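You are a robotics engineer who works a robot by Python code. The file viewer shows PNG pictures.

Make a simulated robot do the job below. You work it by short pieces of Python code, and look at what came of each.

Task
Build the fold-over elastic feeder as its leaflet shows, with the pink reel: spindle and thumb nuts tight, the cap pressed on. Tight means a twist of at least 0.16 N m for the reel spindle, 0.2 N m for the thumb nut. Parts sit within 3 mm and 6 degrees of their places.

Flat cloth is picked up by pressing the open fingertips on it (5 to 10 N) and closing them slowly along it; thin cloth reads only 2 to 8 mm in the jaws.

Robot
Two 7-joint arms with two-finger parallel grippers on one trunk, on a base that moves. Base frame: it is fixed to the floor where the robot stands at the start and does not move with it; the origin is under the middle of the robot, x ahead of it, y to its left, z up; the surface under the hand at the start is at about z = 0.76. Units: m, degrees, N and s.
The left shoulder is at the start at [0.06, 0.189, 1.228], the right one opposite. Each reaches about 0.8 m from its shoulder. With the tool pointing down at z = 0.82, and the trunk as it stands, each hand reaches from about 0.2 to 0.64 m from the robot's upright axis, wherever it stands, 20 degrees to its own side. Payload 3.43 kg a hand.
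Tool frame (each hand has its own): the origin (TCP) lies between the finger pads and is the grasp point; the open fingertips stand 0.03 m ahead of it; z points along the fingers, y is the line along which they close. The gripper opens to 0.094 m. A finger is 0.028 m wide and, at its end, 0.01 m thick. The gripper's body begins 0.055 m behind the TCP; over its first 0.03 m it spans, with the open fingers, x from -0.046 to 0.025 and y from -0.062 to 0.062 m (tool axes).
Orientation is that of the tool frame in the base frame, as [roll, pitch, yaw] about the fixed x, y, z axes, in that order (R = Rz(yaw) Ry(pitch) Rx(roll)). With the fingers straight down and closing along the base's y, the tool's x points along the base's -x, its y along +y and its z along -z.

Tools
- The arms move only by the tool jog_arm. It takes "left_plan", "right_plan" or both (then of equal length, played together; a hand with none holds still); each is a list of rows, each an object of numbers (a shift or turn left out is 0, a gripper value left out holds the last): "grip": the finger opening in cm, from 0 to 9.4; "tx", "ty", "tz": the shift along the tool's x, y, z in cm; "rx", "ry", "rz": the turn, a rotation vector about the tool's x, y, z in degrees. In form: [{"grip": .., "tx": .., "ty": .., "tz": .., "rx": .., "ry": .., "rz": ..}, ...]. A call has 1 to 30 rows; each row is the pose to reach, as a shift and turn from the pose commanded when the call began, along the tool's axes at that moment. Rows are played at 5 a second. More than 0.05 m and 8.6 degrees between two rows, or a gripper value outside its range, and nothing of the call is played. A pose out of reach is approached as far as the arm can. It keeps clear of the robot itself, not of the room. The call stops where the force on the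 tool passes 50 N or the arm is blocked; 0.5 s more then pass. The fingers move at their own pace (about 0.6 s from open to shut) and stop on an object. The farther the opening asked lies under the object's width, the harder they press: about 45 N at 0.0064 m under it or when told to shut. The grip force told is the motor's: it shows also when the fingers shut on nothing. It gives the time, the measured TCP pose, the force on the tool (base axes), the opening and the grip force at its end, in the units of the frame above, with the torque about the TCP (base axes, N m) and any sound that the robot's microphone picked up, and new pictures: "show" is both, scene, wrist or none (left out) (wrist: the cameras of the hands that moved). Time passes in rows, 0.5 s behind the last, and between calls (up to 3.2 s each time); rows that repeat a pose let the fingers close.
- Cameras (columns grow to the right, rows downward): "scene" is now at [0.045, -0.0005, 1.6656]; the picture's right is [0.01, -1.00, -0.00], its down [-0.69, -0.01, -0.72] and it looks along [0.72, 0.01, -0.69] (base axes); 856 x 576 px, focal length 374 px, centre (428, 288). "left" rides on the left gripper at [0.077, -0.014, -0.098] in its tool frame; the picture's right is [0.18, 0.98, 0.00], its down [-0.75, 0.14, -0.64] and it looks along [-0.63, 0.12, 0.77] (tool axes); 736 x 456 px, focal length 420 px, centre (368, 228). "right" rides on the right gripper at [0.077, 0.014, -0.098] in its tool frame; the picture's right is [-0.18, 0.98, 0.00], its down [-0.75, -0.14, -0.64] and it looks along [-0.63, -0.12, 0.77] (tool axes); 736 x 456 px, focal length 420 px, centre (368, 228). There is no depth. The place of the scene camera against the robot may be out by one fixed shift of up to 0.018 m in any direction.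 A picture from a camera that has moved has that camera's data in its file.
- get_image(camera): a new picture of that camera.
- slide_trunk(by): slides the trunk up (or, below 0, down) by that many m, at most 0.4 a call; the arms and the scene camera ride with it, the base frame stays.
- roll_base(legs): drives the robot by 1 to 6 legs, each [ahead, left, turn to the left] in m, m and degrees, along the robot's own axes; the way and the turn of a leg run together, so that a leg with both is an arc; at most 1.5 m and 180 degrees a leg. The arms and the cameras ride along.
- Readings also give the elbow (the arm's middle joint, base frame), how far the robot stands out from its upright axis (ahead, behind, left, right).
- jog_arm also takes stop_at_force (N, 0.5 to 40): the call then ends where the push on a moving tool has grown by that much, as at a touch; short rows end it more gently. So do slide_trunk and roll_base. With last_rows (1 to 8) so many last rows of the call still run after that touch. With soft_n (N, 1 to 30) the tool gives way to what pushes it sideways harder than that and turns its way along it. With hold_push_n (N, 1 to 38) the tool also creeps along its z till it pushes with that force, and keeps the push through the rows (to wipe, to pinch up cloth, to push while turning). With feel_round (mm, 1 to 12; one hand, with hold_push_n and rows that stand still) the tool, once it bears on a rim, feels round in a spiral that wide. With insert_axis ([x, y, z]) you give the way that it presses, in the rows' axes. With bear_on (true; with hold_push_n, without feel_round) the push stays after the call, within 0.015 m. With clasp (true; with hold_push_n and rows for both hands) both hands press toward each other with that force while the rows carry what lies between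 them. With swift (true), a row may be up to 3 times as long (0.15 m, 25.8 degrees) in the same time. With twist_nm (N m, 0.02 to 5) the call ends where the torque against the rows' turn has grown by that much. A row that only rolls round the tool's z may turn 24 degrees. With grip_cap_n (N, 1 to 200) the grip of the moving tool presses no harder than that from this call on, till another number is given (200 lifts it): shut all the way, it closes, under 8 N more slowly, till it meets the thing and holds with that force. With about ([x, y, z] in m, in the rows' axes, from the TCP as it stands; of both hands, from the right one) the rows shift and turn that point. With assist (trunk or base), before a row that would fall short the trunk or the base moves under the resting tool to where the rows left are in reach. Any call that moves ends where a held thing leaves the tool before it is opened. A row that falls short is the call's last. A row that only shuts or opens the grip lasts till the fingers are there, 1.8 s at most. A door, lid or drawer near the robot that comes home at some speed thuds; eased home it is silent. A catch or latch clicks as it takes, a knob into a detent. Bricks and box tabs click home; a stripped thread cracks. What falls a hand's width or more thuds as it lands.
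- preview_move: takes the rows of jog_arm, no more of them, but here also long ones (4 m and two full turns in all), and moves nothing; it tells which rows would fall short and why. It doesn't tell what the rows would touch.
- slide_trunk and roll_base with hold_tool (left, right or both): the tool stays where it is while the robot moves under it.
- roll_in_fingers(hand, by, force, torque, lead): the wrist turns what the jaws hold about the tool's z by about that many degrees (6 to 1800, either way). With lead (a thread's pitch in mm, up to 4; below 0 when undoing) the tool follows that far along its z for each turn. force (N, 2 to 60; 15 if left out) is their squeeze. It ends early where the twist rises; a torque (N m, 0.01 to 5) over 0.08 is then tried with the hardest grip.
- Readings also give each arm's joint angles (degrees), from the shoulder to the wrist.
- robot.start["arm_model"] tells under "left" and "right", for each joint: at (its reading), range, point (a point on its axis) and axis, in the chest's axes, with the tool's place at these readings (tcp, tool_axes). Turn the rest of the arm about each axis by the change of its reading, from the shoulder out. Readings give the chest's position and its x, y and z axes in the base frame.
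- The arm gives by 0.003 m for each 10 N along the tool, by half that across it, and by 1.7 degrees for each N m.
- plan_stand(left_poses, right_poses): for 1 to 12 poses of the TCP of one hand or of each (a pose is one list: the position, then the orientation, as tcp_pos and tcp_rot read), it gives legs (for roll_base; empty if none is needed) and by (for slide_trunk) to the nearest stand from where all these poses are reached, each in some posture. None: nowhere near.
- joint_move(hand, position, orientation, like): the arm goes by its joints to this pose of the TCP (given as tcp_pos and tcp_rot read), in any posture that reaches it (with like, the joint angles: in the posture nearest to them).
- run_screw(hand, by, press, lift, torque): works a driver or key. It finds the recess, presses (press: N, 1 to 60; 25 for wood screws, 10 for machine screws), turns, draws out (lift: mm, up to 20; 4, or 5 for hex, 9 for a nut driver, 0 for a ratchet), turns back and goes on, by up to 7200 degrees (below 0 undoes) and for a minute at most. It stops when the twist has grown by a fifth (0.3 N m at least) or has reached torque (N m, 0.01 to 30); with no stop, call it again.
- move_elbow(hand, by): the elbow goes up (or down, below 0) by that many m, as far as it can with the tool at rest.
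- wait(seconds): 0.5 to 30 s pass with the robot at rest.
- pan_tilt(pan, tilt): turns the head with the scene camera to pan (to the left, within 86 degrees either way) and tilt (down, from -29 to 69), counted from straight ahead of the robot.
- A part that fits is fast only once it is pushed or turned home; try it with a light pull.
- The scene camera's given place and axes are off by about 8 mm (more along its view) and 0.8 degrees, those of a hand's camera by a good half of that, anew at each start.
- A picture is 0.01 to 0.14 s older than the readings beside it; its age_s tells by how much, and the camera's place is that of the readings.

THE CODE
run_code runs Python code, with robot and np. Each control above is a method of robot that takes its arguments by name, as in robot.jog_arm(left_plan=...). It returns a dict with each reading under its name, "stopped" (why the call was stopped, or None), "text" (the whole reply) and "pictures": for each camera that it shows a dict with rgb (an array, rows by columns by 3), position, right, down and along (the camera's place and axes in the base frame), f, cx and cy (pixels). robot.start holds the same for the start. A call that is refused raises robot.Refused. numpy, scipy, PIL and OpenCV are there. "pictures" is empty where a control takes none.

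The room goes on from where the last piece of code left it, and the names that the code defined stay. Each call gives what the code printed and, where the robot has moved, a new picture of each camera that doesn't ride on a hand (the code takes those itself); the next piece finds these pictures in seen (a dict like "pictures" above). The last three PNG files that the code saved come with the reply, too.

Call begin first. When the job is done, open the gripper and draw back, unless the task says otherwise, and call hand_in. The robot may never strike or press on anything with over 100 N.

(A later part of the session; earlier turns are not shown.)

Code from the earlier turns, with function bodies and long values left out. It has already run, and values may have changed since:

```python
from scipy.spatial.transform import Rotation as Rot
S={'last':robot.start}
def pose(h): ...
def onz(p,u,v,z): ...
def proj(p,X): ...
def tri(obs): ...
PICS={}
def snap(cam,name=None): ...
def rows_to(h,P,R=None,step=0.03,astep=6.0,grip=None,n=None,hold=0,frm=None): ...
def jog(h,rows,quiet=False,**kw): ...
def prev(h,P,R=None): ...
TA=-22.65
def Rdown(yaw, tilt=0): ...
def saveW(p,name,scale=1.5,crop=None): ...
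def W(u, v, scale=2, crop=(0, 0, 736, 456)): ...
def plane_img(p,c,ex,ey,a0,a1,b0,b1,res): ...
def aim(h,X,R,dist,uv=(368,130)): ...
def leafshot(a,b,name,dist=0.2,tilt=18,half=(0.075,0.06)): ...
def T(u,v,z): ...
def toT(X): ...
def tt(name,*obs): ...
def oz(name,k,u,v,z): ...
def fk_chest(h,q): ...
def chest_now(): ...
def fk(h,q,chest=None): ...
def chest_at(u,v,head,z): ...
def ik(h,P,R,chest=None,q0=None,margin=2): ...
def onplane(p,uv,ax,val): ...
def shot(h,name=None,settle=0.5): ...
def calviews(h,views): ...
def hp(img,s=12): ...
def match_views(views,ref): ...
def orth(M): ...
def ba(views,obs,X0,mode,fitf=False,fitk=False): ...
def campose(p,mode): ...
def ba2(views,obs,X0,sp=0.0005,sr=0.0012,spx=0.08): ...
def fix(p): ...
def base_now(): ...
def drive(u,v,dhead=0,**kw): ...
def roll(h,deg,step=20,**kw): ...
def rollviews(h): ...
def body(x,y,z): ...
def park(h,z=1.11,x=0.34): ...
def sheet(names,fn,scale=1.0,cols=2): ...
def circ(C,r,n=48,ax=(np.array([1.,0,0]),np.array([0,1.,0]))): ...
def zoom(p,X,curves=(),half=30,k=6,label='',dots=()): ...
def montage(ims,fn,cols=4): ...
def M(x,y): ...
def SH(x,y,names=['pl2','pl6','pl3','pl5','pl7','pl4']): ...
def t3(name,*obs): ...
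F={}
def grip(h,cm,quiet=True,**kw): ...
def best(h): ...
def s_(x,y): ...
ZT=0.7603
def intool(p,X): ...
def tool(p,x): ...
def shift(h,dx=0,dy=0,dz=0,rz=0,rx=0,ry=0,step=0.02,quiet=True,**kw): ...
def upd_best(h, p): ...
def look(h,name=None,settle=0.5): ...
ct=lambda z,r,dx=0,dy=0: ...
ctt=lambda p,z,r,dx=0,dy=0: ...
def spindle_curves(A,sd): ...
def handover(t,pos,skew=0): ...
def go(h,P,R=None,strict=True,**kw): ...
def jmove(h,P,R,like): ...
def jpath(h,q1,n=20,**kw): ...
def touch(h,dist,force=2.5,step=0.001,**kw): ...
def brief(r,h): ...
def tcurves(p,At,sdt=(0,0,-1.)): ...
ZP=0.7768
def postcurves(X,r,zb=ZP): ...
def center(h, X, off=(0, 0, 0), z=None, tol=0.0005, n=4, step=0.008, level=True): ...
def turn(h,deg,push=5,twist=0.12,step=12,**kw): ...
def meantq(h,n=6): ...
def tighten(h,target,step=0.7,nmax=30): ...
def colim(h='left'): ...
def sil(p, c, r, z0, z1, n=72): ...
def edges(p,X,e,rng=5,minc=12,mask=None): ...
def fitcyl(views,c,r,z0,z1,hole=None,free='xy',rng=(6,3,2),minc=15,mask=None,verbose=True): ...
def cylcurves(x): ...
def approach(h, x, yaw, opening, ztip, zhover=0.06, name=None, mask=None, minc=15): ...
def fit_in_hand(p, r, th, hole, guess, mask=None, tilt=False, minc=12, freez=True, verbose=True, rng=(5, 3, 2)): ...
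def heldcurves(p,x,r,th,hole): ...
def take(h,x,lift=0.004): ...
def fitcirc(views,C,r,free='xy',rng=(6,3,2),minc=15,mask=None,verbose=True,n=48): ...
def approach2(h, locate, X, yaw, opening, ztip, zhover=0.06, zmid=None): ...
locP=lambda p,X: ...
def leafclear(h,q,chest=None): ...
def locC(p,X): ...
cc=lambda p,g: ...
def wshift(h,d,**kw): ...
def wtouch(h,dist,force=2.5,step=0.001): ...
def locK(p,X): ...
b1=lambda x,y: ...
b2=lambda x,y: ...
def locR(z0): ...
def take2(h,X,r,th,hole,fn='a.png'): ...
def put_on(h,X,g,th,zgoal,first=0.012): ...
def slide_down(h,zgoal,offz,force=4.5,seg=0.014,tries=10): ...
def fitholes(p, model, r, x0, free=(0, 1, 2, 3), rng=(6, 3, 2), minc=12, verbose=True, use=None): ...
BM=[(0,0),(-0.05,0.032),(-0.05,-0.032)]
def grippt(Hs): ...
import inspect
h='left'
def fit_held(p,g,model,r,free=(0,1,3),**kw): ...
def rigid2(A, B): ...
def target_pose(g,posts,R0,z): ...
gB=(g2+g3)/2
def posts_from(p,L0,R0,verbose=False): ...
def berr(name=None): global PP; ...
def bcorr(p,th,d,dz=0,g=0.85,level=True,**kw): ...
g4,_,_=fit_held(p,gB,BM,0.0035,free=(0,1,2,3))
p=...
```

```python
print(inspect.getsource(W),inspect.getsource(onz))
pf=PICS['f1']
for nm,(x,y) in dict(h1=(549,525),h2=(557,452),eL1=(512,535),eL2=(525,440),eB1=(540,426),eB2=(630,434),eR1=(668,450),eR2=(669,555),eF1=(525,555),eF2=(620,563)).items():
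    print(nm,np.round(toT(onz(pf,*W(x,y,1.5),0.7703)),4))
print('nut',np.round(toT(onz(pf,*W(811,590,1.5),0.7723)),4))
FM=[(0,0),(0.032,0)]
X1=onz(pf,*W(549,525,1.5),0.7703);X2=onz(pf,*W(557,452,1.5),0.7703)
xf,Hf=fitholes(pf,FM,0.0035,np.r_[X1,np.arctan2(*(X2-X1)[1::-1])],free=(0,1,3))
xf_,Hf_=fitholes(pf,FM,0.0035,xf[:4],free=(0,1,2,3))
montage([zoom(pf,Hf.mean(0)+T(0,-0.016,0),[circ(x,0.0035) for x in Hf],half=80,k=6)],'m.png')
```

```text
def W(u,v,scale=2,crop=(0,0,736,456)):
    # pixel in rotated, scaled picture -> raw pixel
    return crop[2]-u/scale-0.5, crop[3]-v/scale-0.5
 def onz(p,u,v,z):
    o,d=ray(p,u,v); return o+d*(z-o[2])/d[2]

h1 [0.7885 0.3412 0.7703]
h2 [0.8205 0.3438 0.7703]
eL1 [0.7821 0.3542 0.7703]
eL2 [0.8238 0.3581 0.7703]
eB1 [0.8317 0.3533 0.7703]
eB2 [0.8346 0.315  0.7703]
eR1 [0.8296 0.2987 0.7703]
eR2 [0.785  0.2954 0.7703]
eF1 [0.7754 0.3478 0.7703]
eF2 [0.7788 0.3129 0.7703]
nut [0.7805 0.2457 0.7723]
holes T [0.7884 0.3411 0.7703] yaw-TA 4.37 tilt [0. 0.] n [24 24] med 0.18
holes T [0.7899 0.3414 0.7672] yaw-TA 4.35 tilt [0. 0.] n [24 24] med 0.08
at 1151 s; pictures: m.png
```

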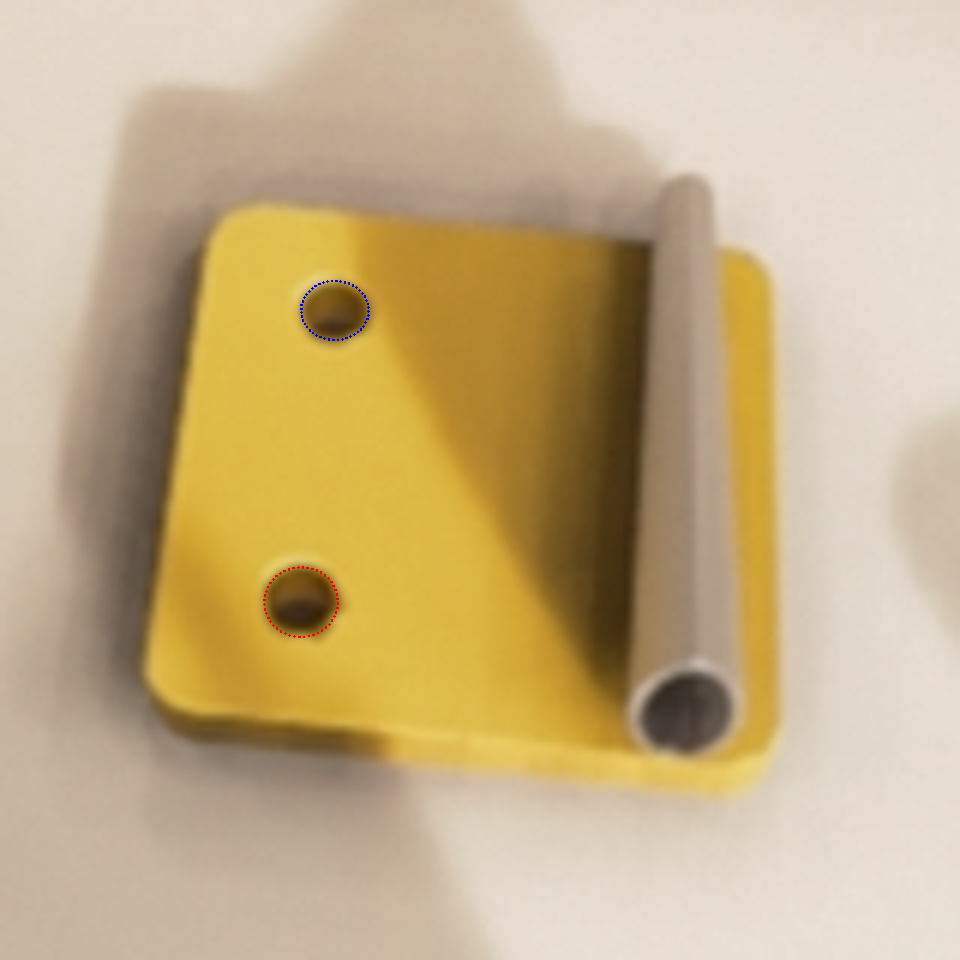

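```python
go(h,T(0.80,0.326,0.86),Rdown(TA+4.4),grip=8)
p2=look(h,'f2');saveW(p2,'f2.png',1.5)
xf2,Hf2=fitholes(p2,FM,0.0035,xf[:4],free=(0,1,3))
xf2_,Hf2_=fitholes(p2,FM,0.0035,xf2[:4],free=(0,1,2,3))
for i in range(2): t3('h',(pf,*proj(pf,Hf[i])),(p2,*proj(p2,Hf2[i])))
q,e1,e2=ik(h,T(0.806,0.326,0.791),Rdown(TA+4.4));print(q,e1,e2,leafclear(h,q))
prev(h,T(0.806,0.326,0.791),Rdown(TA+4.4))
q,e1,e2=ik(h,T(0.652,0.169,0.807),Rdown(TA-91.5));print(q,e1,e2,leafclear(h,q))
montage([zoom(p2,Hf2.mean(0)+T(0,-0.016,0),[circ(x,0.0035) for x in Hf2],half=100,k=5)],'m.png')
```

```text
l t 1152.0 T [0.7997, 0.3254, 0.8596] rot [-179.7, -0.3, 161.8] F [-0.6, 0.3, -0.6] Tq [0.01, 0.0, -0.01] w 0.0803 gf 0.1 j7 -0.3  
holes T [0.7891 0.3418 0.7703] yaw-TA 4.45 tilt [0. 0.] n [24 24] med 0.19
holes T [0.7899 0.3421 0.7685] yaw-TA 4.39 tilt [0. 0.] n [24 24] med 0.13
h T [0.7887 0.3414 0.7703] [[0.5, 0.8], [-0.5, -1.0]]
h T [0.8195 0.3435 0.7725] [[0.3, 0.7], [-0.3, -0.9]]
[  4.3224 110.6383 -12.3022  26.6044  -0.0599  53.       0.2356] 4.654904979514329 2.007033013766725 [0.146 0.129 0.16  0.377]
left hand would fall short: row 8, 9, 10 (row 8: joint 6 at its end (1 is at the shoulder); short by 0.008 m and 0.0 degrees; the last pose is in reach with the trunk moved by -0.05 m; with assist the robot looks for a place from which the rows are in reach)
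[-16.1845  63.0947  33.3133  64.9412  -0.2085  18.62   -74.9934] 7.38483204018503e-05 0.0001227461028032386 [0.255 0.247 0.2   0.233]
at 1152 s; pictures: scene, f2.png, m.png
```

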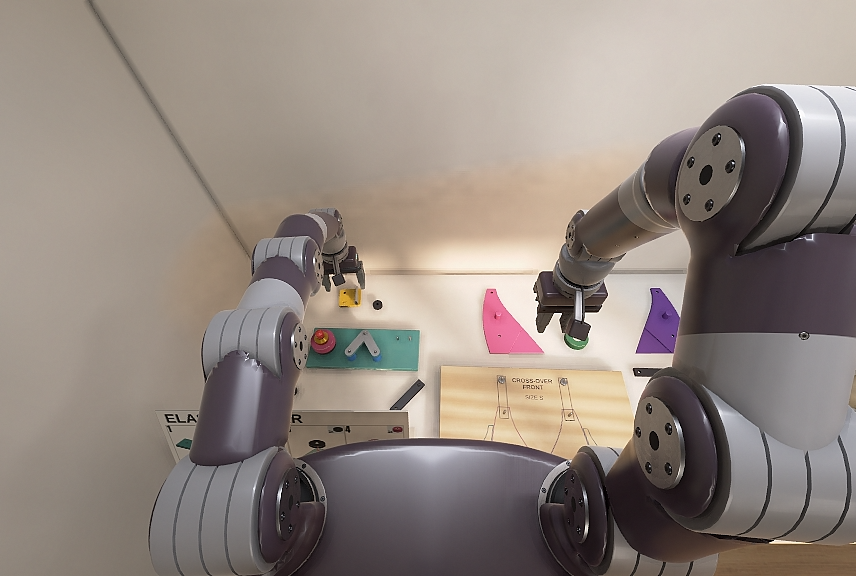

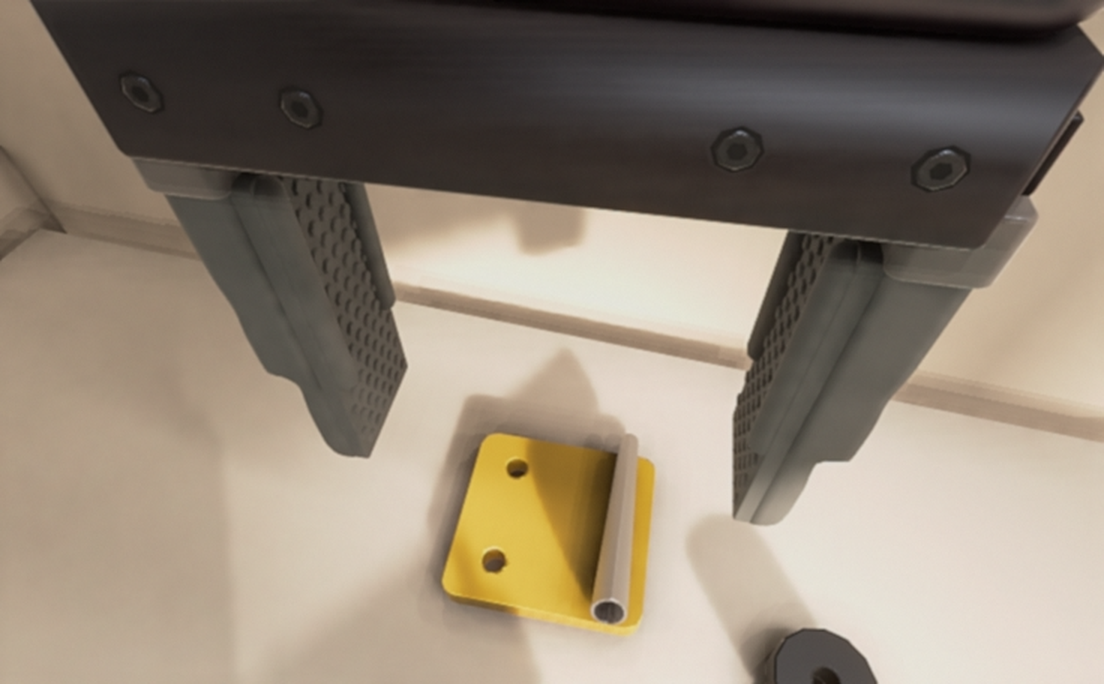

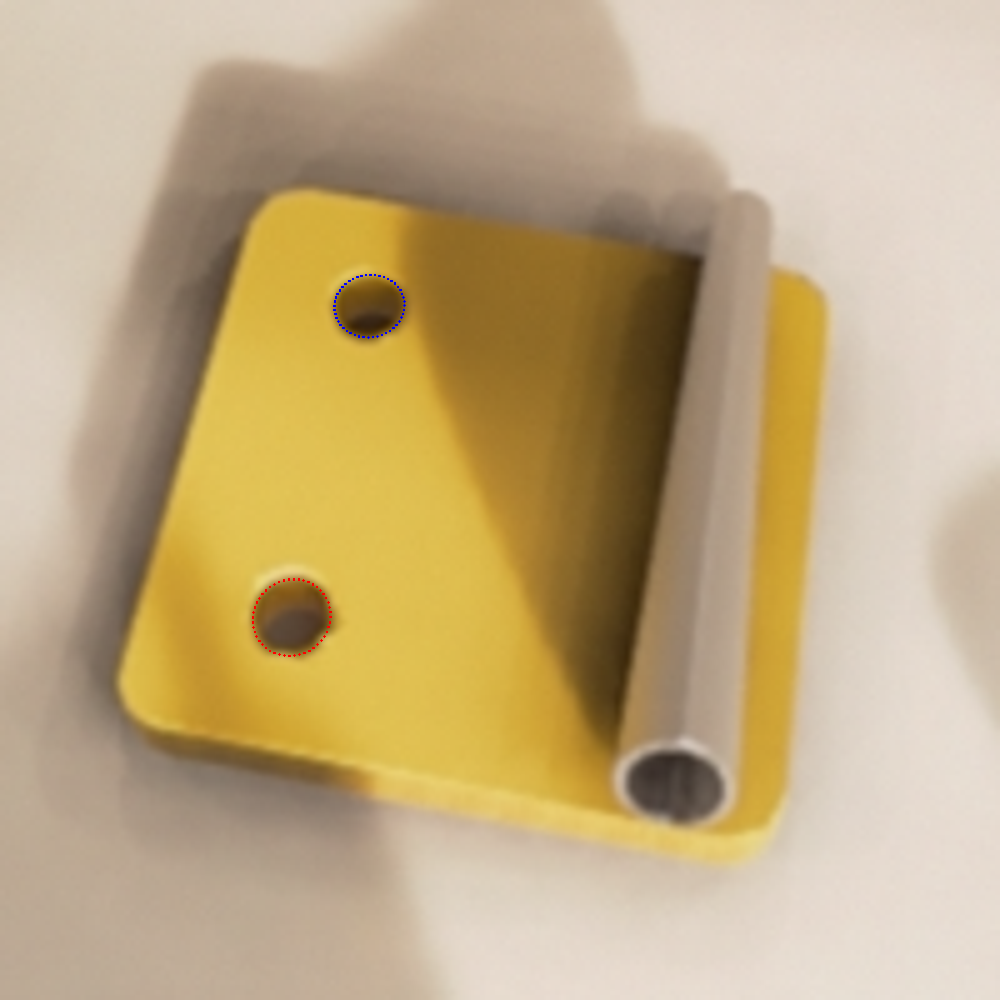

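```python
print(S['last']['text'][:2500])
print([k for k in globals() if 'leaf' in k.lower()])
print(list(PICS.keys()))
```

```text
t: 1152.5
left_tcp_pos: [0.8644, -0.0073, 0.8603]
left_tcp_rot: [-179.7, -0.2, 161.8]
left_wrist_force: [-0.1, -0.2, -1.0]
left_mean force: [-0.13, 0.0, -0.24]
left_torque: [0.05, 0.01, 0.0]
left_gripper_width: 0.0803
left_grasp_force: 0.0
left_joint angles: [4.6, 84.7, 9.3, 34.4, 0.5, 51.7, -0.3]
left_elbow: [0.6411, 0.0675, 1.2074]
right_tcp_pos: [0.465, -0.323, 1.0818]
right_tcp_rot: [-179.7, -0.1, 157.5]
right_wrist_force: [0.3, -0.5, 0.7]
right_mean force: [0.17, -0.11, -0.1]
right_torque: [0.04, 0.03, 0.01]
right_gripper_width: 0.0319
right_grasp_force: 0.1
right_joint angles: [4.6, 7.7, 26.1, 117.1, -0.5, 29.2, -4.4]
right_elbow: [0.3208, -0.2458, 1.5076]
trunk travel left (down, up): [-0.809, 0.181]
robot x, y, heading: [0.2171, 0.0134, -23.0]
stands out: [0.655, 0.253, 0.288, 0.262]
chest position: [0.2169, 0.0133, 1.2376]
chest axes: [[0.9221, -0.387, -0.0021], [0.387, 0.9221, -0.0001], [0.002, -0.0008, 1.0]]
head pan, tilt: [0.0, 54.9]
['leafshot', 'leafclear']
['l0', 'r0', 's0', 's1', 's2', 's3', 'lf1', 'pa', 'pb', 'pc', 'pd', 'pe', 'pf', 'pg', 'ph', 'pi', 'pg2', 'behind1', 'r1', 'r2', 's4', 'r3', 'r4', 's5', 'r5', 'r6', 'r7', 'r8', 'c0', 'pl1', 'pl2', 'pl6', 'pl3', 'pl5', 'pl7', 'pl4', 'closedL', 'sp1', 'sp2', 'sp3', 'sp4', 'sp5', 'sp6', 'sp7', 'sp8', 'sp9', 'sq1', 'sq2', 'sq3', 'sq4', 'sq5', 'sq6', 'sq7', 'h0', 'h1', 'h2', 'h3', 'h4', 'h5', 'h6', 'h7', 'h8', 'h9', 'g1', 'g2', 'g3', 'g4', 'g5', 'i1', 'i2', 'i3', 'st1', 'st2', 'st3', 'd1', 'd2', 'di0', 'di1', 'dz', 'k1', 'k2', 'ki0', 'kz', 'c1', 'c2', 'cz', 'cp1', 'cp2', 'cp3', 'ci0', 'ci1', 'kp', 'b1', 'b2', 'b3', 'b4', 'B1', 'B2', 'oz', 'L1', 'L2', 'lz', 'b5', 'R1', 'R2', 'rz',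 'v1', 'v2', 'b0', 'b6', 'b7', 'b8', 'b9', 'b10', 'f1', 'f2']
at 1152 s; pictures: none, as the robot has not moved
```

```python
for uu in (0.21,0.215,0.22):
    ch=chest_at(uu,0.096,TA-0.35,1.2376)
    q,e1,e2=ik(h,T(0.806,0.326,0.791),Rdown(TA+4.4),chest=ch);print(uu,np.round(q,1),round(e1,2),leafclear(h,q,ch))
go(h,T(0.765,0.326,0.90),Rdown(TA+4.4),quiet=True)
r=drive(0.216,0.096)
print(r['text'][:60]);print(toT(pose(h)[0]))
prev(h,T(0.806,0.326,0.791),Rdown(TA+4.4));
```

```text
0.21 [  4.7 103.3   0.1  23.6  -0.1  53.    0.1] 0.0 [0.165 0.15  0.177 0.388]
0.215 [ 4.7 98.8  4.6 26.6 -0.1 50.   0.1] 0.0 [0.177 0.164 0.19  0.388]
0.22 [ 4.8 95.6  7.7 29.1 -0.1 47.6  0. ] 0.0 [0.187 0.175 0.2   0.388]
base T [0.2108 0.0927 0.    ] head-TA -0.05000000000000071 stop None chest z 1.2366 []
t: 1154.7
left_tcp_pos: [0.8484, -0.0011, 0.8999]
left_tcp_r
[0.7834 0.3257 0.8999]
every row is in reach
at 1155 s; pictures: scene
```

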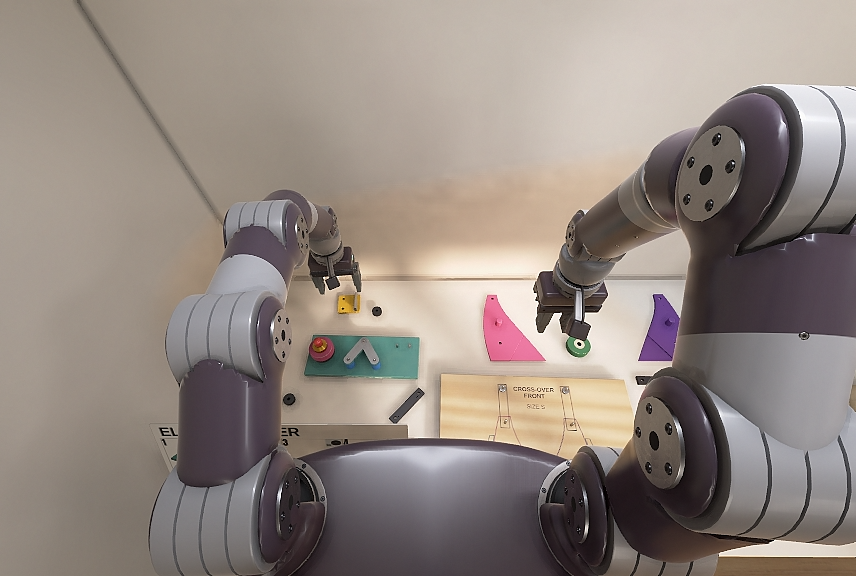

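```python
r=drive(0.220,0.093)
ZF=0.7688
xf=np.r_[T(0.7895,0.3418,ZF),np.radians(TA+4.4)]
def floc(p):
    global xf,Hf
    xf,Hf=fitholes(p,FM,0.0035,xf[:4],free=(0,1,3))
    R=Rot.from_euler('z',xf[3]).as_matrix()
    return xf[:3]+R@[0.016,-0.016,0],np.degrees(xf[3])
go(h,T(0.806,0.327,0.85),Rdown(TA+4.4),grip=7.4,quiet=True)
for zt in (0.815,0.803,None):
    p=look(h);C,yw=floc(p)
    print('off',np.round(intool(p,C)*1000,1),p['P'][2])
    if zt: go(h,np.r_[C[:2],zt],Rdown(yw),step=0.008,quiet=True)
Rf=Rot.from_euler('z',xf[3]).as_matrix()
out=np.array([xf[:3]+Rf@[x,y,0] for x in np.linspace(-0.012,0.044,15) for y in (0.014,-0.046)]+[xf[:3]+Rf@[x,y,0] for y in np.linspace(0.014,-0.046,15) for x in (-0.012,0.044)])
saveW(p,'f3.png',1.5)
montage([zoom(p,C,[out,out-[0,0,ZF-ZT]]+[circ(x,0.0035) for x in Hf],half=140,k=4)],'m.png')
```

```text
base T [0.2202 0.096  0.    ] head-TA -0.15000000000000213 stop None chest z 1.2362 []
holes T [0.7899 0.3425 0.7688] yaw-TA 4.5 tilt [0. 0.] n [24 24] med 0.15
off [-1.3 -0.5 81. ] 0.8497662912095044
holes T [0.7894 0.3425 0.7688] yaw-TA 4.34 tilt [0. 0.] n [24 24] med 0.24
off [ 0.3  0.3 46.4] 0.8151512380602849
holes T [0.7889 0.342  0.7688] yaw-TA 4.33 tilt [0. 0.] n [24 23] med 0.26
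off [ 0.   0.2 34.2] 0.8030174945303123
at 1160 s; pictures: scene, f3.png, m.png
```

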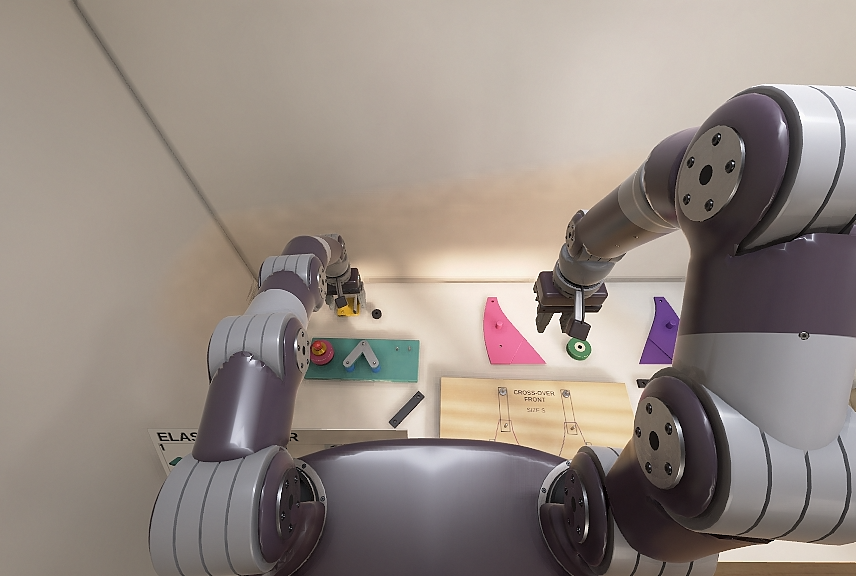

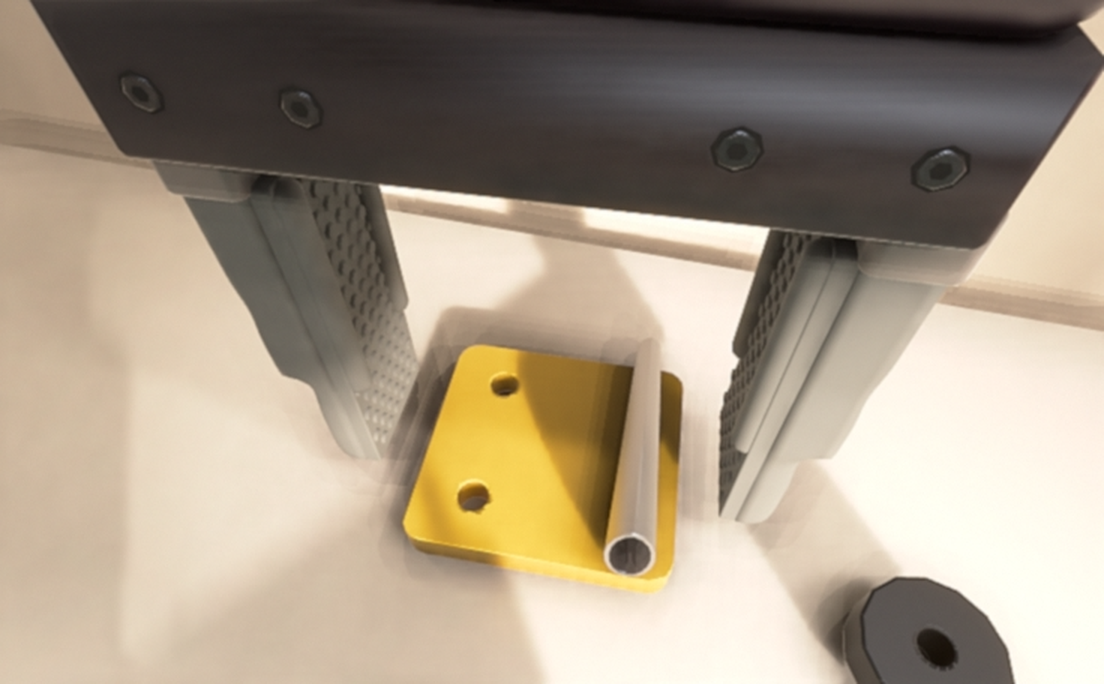

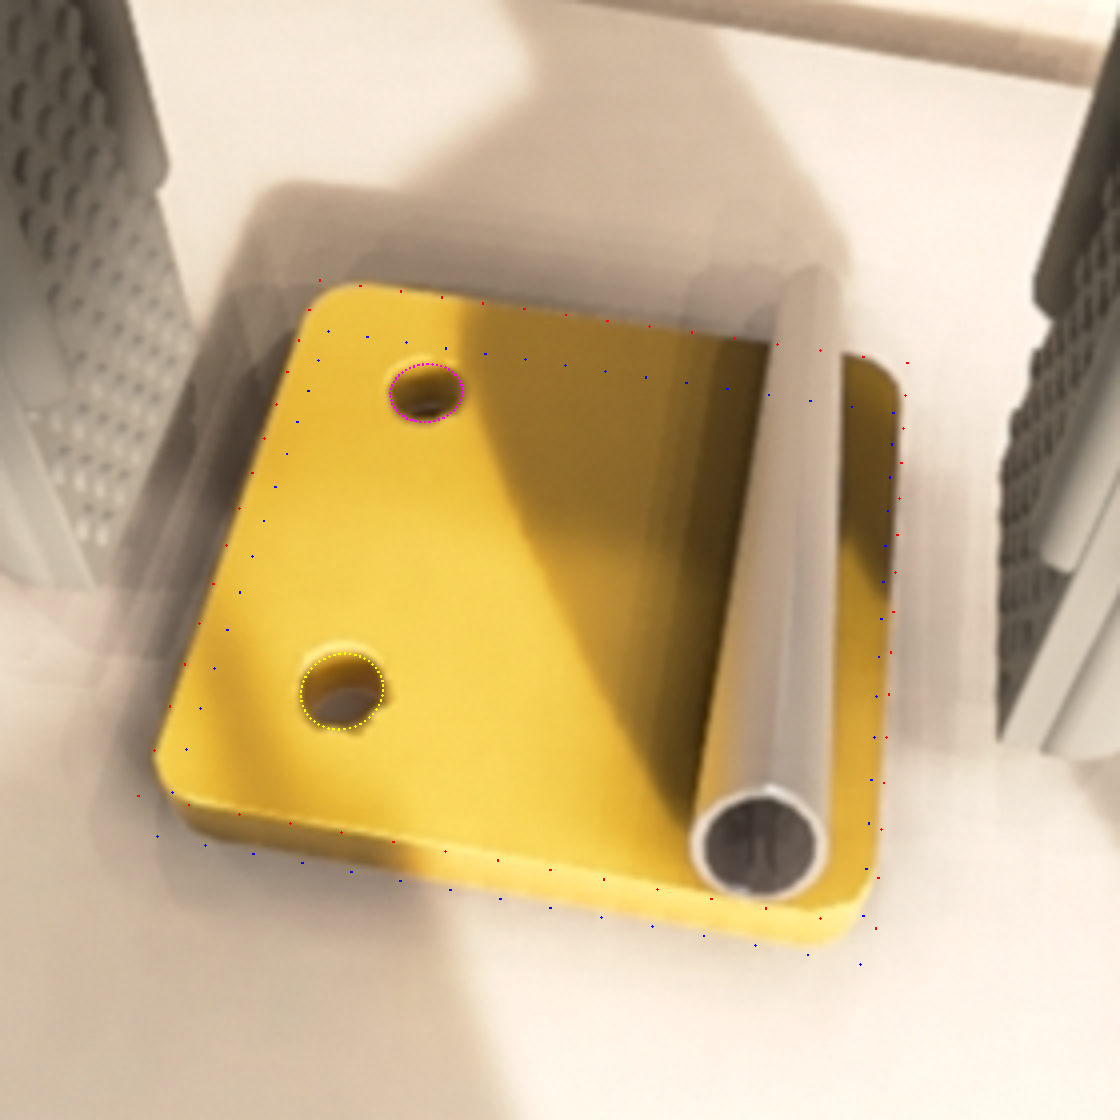

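```python
ZF=0.7680;xf[2]=ZF
shift(h,dz=p['P'][2]-0.7925,step=0.002,stop_at_force=3)
p=look(h);C,yw=floc(p);o=intool(p,C);print('off',np.round(o*1000,1),p['P'][2],S['last'][h+'_mean force'],np.round(p['R'][2,:2]*57.3,2))
shift(h,o[0]*0.5,o[1]*0.7,p['P'][2]-0.7912,step=0.0007,stop_at_force=3)
p=look(h);C,yw=floc(p);o=intool(p,C);print('off',np.round(o*1000,1),p['P'][2],S['last'][h+'_mean force'],np.round(p['R'][2,:2]*57.3,2))
grip(h,6.4);grip(h,6.1);grip(h,0,quiet=False,grip_cap_n=200)
p=look(h);C,yw=floc(p);gF0=np.array([intool(p,x) for x in Hf]);print(np.round(gF0,4),p['P'][2],S['last'][h+'_mean force'])
shift(h,dz=-0.004,step=0.001)
shift(h,dz=-0.012,step=0.003,quiet=False)
p=look(h,'f4',1.0)
gF,_,_=fit_held(p,gF0,FM,0.0035);print(np.round(gF,4))
gF_,_,_=fit_held(p,gF0,FM,0.0035,free=(0,1,2,3));print(np.round(gF_,4))
saveW(p,'f4.png',1.5)
```

```text
holes T [0.7899 0.343  0.768 ] yaw-TA 4.34 tilt [0. 0.] n [24 20] med 0.38
off [-1.3  0.5 24.5] 0.7924755276824905 [-0.34, -0.06, -0.48] [ 0.25 -0.4 ]
holes T [0.7895 0.3432 0.768 ] yaw-TA 4.36 tilt [0. 0.] n [24 19] med 0.2
off [-0.4  0.2 23.1] 0.7910701013619239 [0.06, -0.06, -0.01] [ 0.25 -0.4 ]
l t 1166.8 T [0.8068, 0.3285, 0.7898] rot [-179.6, 0.0, 161.3] F [-0.2, 0.3, 0.2] Tq [0.03, -0.02, 0.05] w 0.0592 gf 44.6 j7 -1.3  
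holes T [0.7898 0.3419 0.768 ] yaw-TA 4.44 tilt [0. 0.] n [24 18] med 0.24
[[ 0.0158  0.0155  0.022 ]
 [-0.0162  0.0157  0.0219]] 0.790052849855874 [-0.06, -0.14, 0.27]
l t 1169.4 T [0.8066, 0.3279, 0.8075] rot [-179.6, 0.0, 161.3] F [-0.4, 0.0, -0.3] Tq [0.02, 0.02, 0.01] w 0.0592 gf 44.6 j7 -1.3  
holes T [0.7895 0.3417 0.785 ] yaw-TA 4.5 tilt [0. 0.] n [24 18] med 0.28
[[ 0.0158  0.0154  0.022 ]
 [-0.0162  0.0157  0.022 ]]
holes T [0.7893 0.3416 0.7853] yaw-TA 4.53 tilt [0. 0.] n [24 18] med 0.3
[[ 0.016   0.0153  0.0217]
 [-0.016   0.0156  0.0217]]
at 1170 s; pictures: scene, f4.png
```

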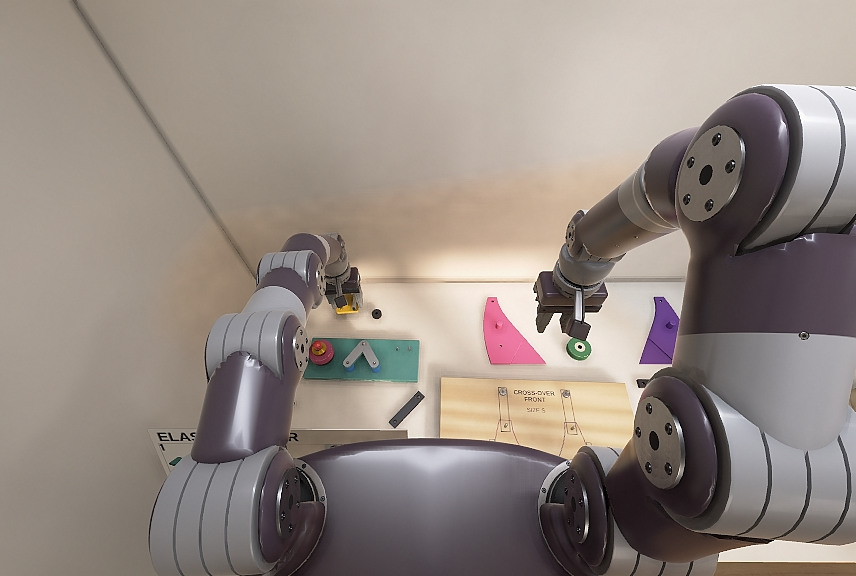

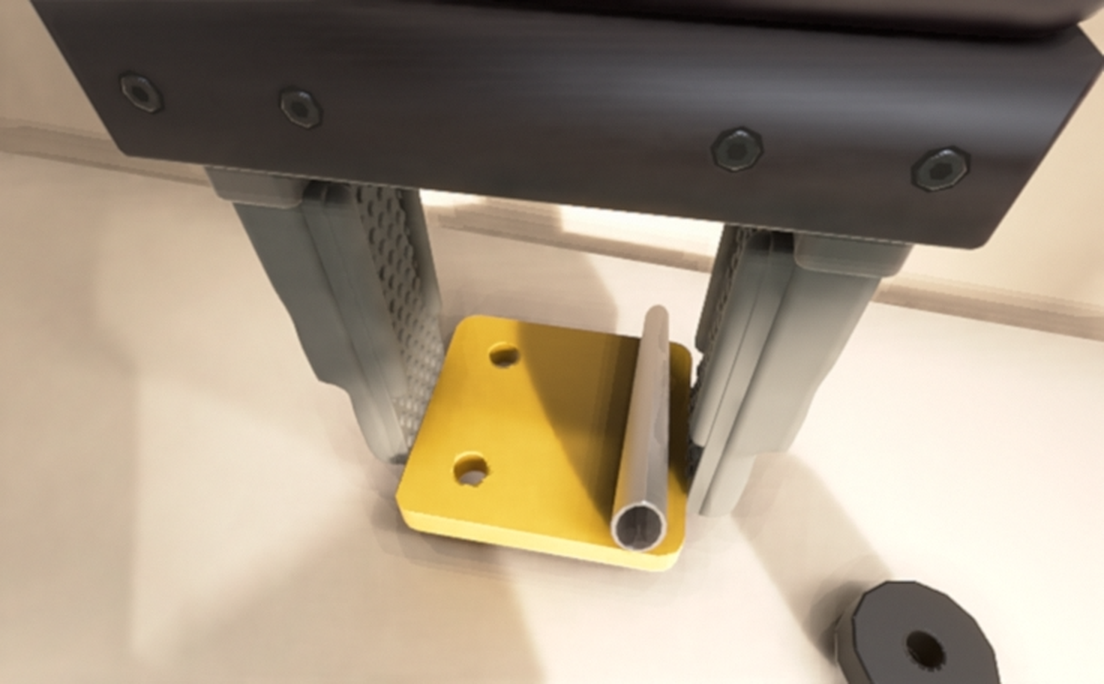

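```python
gF=(gF+gF_)/2
shift(h,dz=-0.02,step=0.005);shift(h,dz=-0.06,step=0.012)
go(h,T(0.70,0.20,0.89),Rdown(TA-60),step=0.012,astep=4,quiet=True)
go(h,T(0.654,0.125,0.865),Rdown(TA-91.5),step=0.010,astep=4)
p=look(h,'f5',1.0)
g_,_,_=fit_held(p,gF,FM,0.0035);print(np.round(g_-gF,4))
saveW(p,'f5.png',1.5)
montage([zoom(p,F[k],postcurves(F[k],0.003),half=30,k=8) for k in ('pin','s2')],'m.png')
```

```text
l t 1179.9 T [0.6552, 0.1256, 0.8649] rot [179.9, -0.1, 66.1] F [0.4, 0.2, -0.4] Tq [0.03, 0.02, -0.01] w 0.0592 gf 44.5 j7 -67.5  
holes T [0.671  0.1419 0.8426] yaw-TA -90.93 tilt [0. 0.] n [24 22] med 0.22
[[-0.0002  0.     -0.    ]
 [-0.0002 -0.0001 -0.0001]]
at 1181 s; pictures: scene, f5.png, m.png
```

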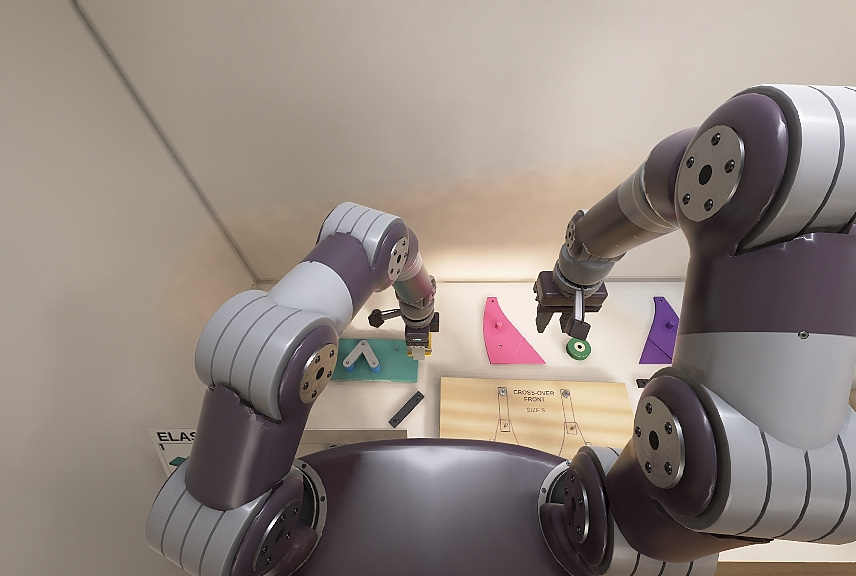

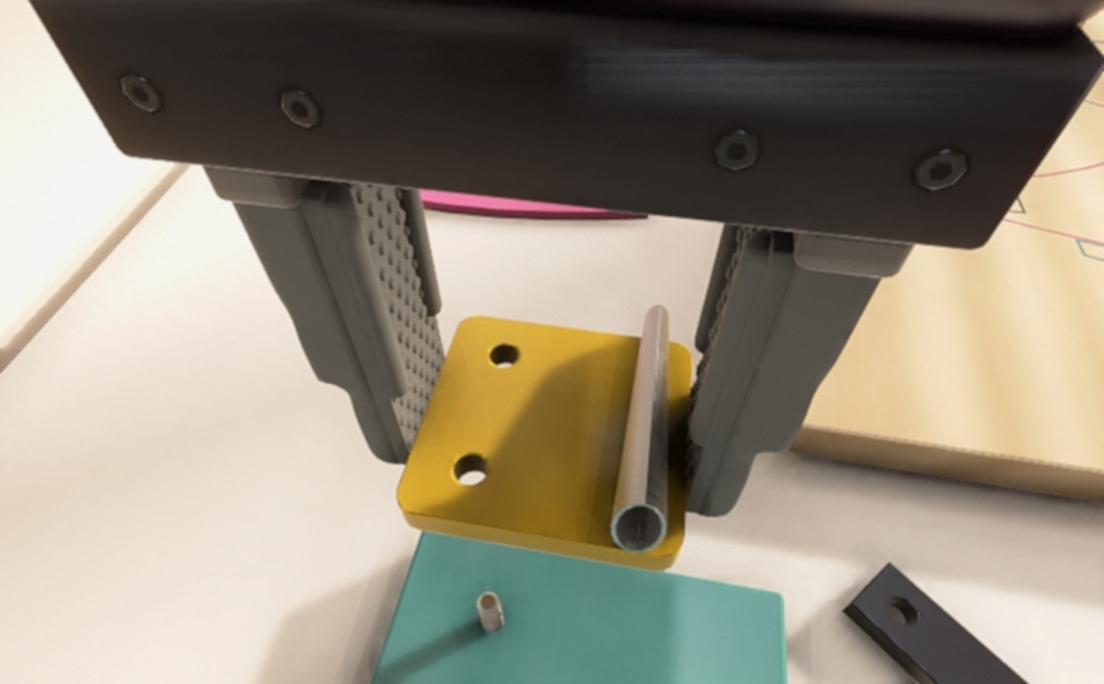

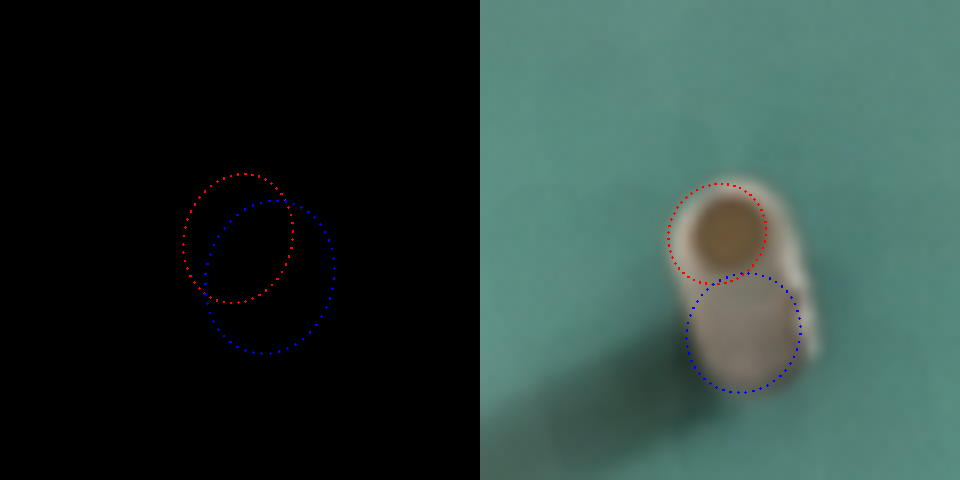

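```python
pA=p
go(h,T(0.654,0.141,0.875),Rdown(TA-91.5),step=0.008,quiet=True)
pB=look(h,'f6',0.8)
go(h,T(0.654,0.169,0.865),Rdown(TA-91.5),step=0.008,quiet=True)
pC=look(h,'f7',0.8)
saveW(pB,'f6.png',1.5);saveW(pC,'f7.png',1.5)
montage([zoom(p_,F[k],postcurves(F[k],0.003),half=22,k=8) for p_,k in ((pA,'s2'),(pB,'s2'),(pB,'pin'),(pC,'pin'))],'m.png')
```

```text
at 1185 s; pictures: scene, f6.png, f7.png, m.png
```

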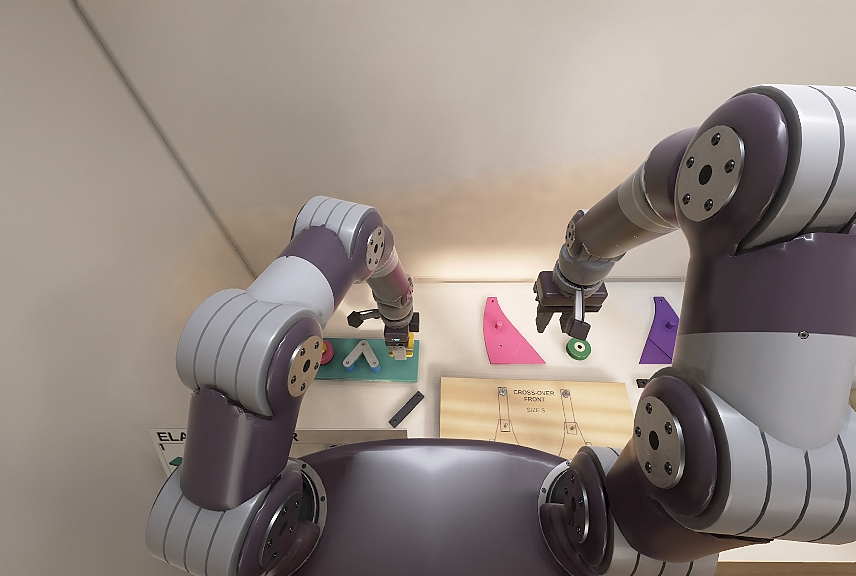

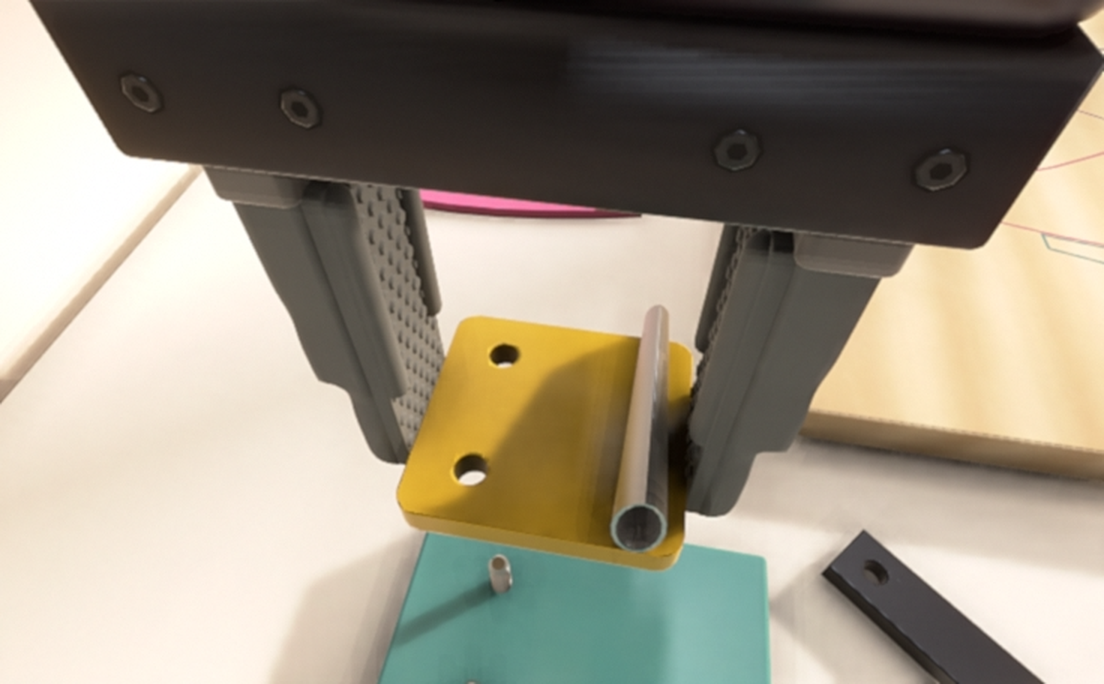

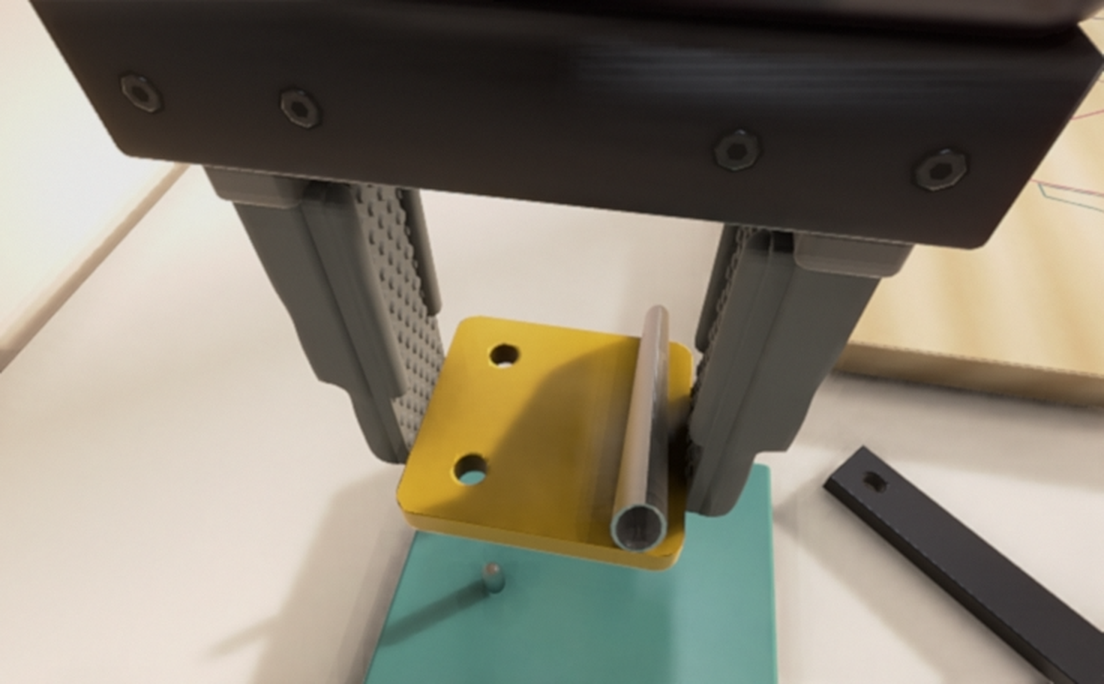

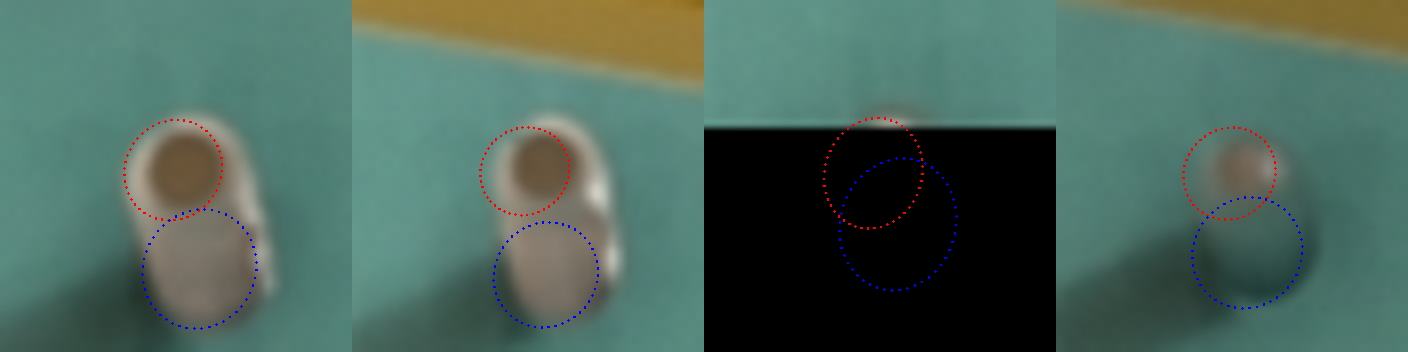

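```python
FP=np.array([T(0.6694,0.1852,0.7884),T(0.6687,0.1532,0.7925)])
gF=np.array([[0.016,0.0156,0.0219],[-0.016,0.0157,0.0219]])
Pt,Rt=target_pose(gF,FP,Rdown(TA-91.5),0.83)
go(h,Pt,Rt,step=0.006,quiet=True)
def ferr(name=None):
    p=look(h,name,0.6)
    Hw=np.array([tool(p,x+[0,0,0.008]) for x in gF]);th,d=rigid2(Hw,FP)
    print('z',round(p['P'][2],4),'err T mm',np.round(toT(np.r_[d,0])[:2]*1000,2),'dth',round(np.degrees(th),2),'tilt',np.round(p['R'][2,:2]*57.3,2),'bottoms',np.round(Hw[:,2],4),S['last'][h+'_mean force'])
    return p,th,d
def fcorr(p,th,d,dz=0,g=0.85,**kw):
    c=gF.mean(0)+[0,0,0.008]
    rv=p['R'].T@np.array([0,0,th*g]) if abs(np.degrees(th))>0.3 else np.zeros(3)
    lv=p['R'].T@np.cross(p['R'][:,2],[0,0,-1.])
    if np.degrees(np.linalg.norm(lv))>0.4: rv=rv+lv*0.6
    dd=p['R'].T@np.r_[d*g,dz]-np.cross(rv,c);rv=np.degrees(rv)
    return shift(h,*dd,rx=rv[0],ry=rv[1],rz=rv[2],step=0.003,**kw)
for i in range(4):
    p,th,d=ferr()
    if np.linalg.norm(d)<0.0004 and abs(np.degrees(th))<0.5 and i>0: break
    fcorr(p,th,d,0.826-p['P'][2] if i==0 else 0,g=0.7)
r=touch(h,0.011,2.5,0.0006)
p,th,d=ferr('f8');saveW(p,'f8.png',1.5)
```

```text
resid mm [[-0.0, -0.0], [0.0, 0.0]] dth 0.07
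z 0.8317 err T mm [-0.18  0.22] dth -0.16 tilt [-0.35 -0.05] bottoms [0.8017 0.8019] [0.41, 0.35, -0.23]
z 0.8261 err T mm [ 0.29 -0.62] dth -0.17 tilt [-0.38 -0.08] bottoms [0.796  0.7962] [-0.19, -0.3, -0.43]
z 0.8257 err T mm [-0.3   0.01] dth -0.18 tilt [-0.34 -0.08] bottoms [0.7957 0.7959] [0.06, 0.12, -0.09]
l t 1193.2 T [0.6532, 0.1696, 0.8137] rot [-179.9, 0.3, 66.0] F [-0.9, 0.4, 0.2] Tq [0.01, 0.01, -0.03] w 0.0592 gf 44.8 j7 -75.9  
z 0.8142 err T mm [-0.43  0.19] dth -0.18 tilt [-0.41 -0.05] bottoms [0.7842 0.7844] [0.01, 0.17, -0.64]
at 1194 s; pictures: scene, f8.png
```

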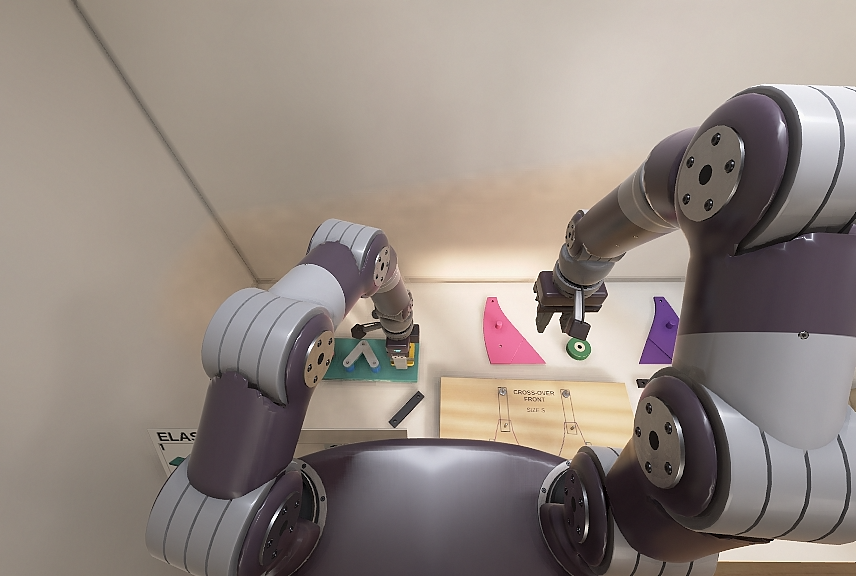

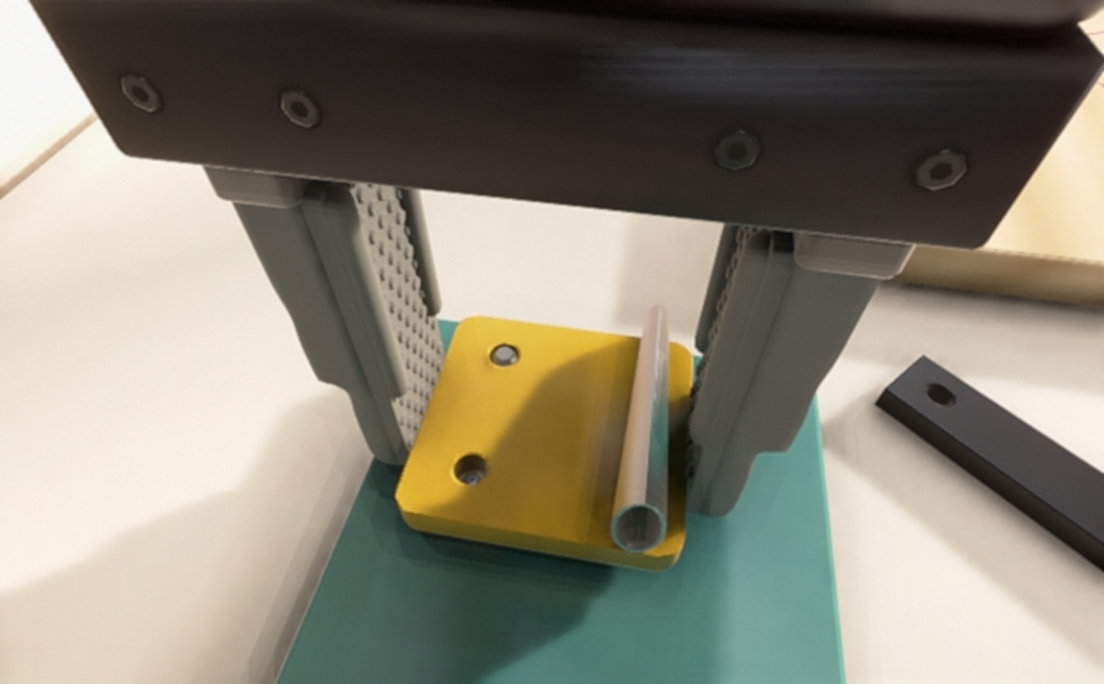

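```python
r=touch(h,0.011,3,0.0006)
p,th,d=ferr('f9')
if r['stopped'] and p['P'][2]-0.0299<ZP+0.0012:
    grip(h,6.8);shift(h,dz=-0.012,step=0.004,stop_at_force=4);shift(h,dz=-0.05,step=0.02)
    p=look(h,'f10')
    xfin,Hfin=fitholes(p,FM,0.0035,np.r_[FP[0][:2],ZP+0.0077,np.radians(TA-91.3)],free=(0,1,3))
saveW(PICS['f9'],'f9.png',1.5);saveW(p,'f10.png',1.5)
```

```text
l t 1197.7 T [0.6531, 0.1699, 0.8074] rot [-179.8, 0.4, 66.1] F [0.8, 0.0, 0.7] Tq [0.06, 0.01, -0.02] w 0.0592 gf 44.8 j7 -75.5 | STOP: stopped in row 17 (left hand): the force on the tool changed by as much as was asked; the commanded pose now l 
z 0.8076 err T mm [-0.12 -0.09] dth -0.23 tilt [-0.37 -0.15] bottoms [0.7775 0.7777] [0.89, 1.28, 0.1]
holes T [0.6699 0.1829 0.7845] yaw-TA -90.84 tilt [0. 0.] n [24 20] med 0.47
at 1202 s; pictures: scene, f9.png, f10.png
```

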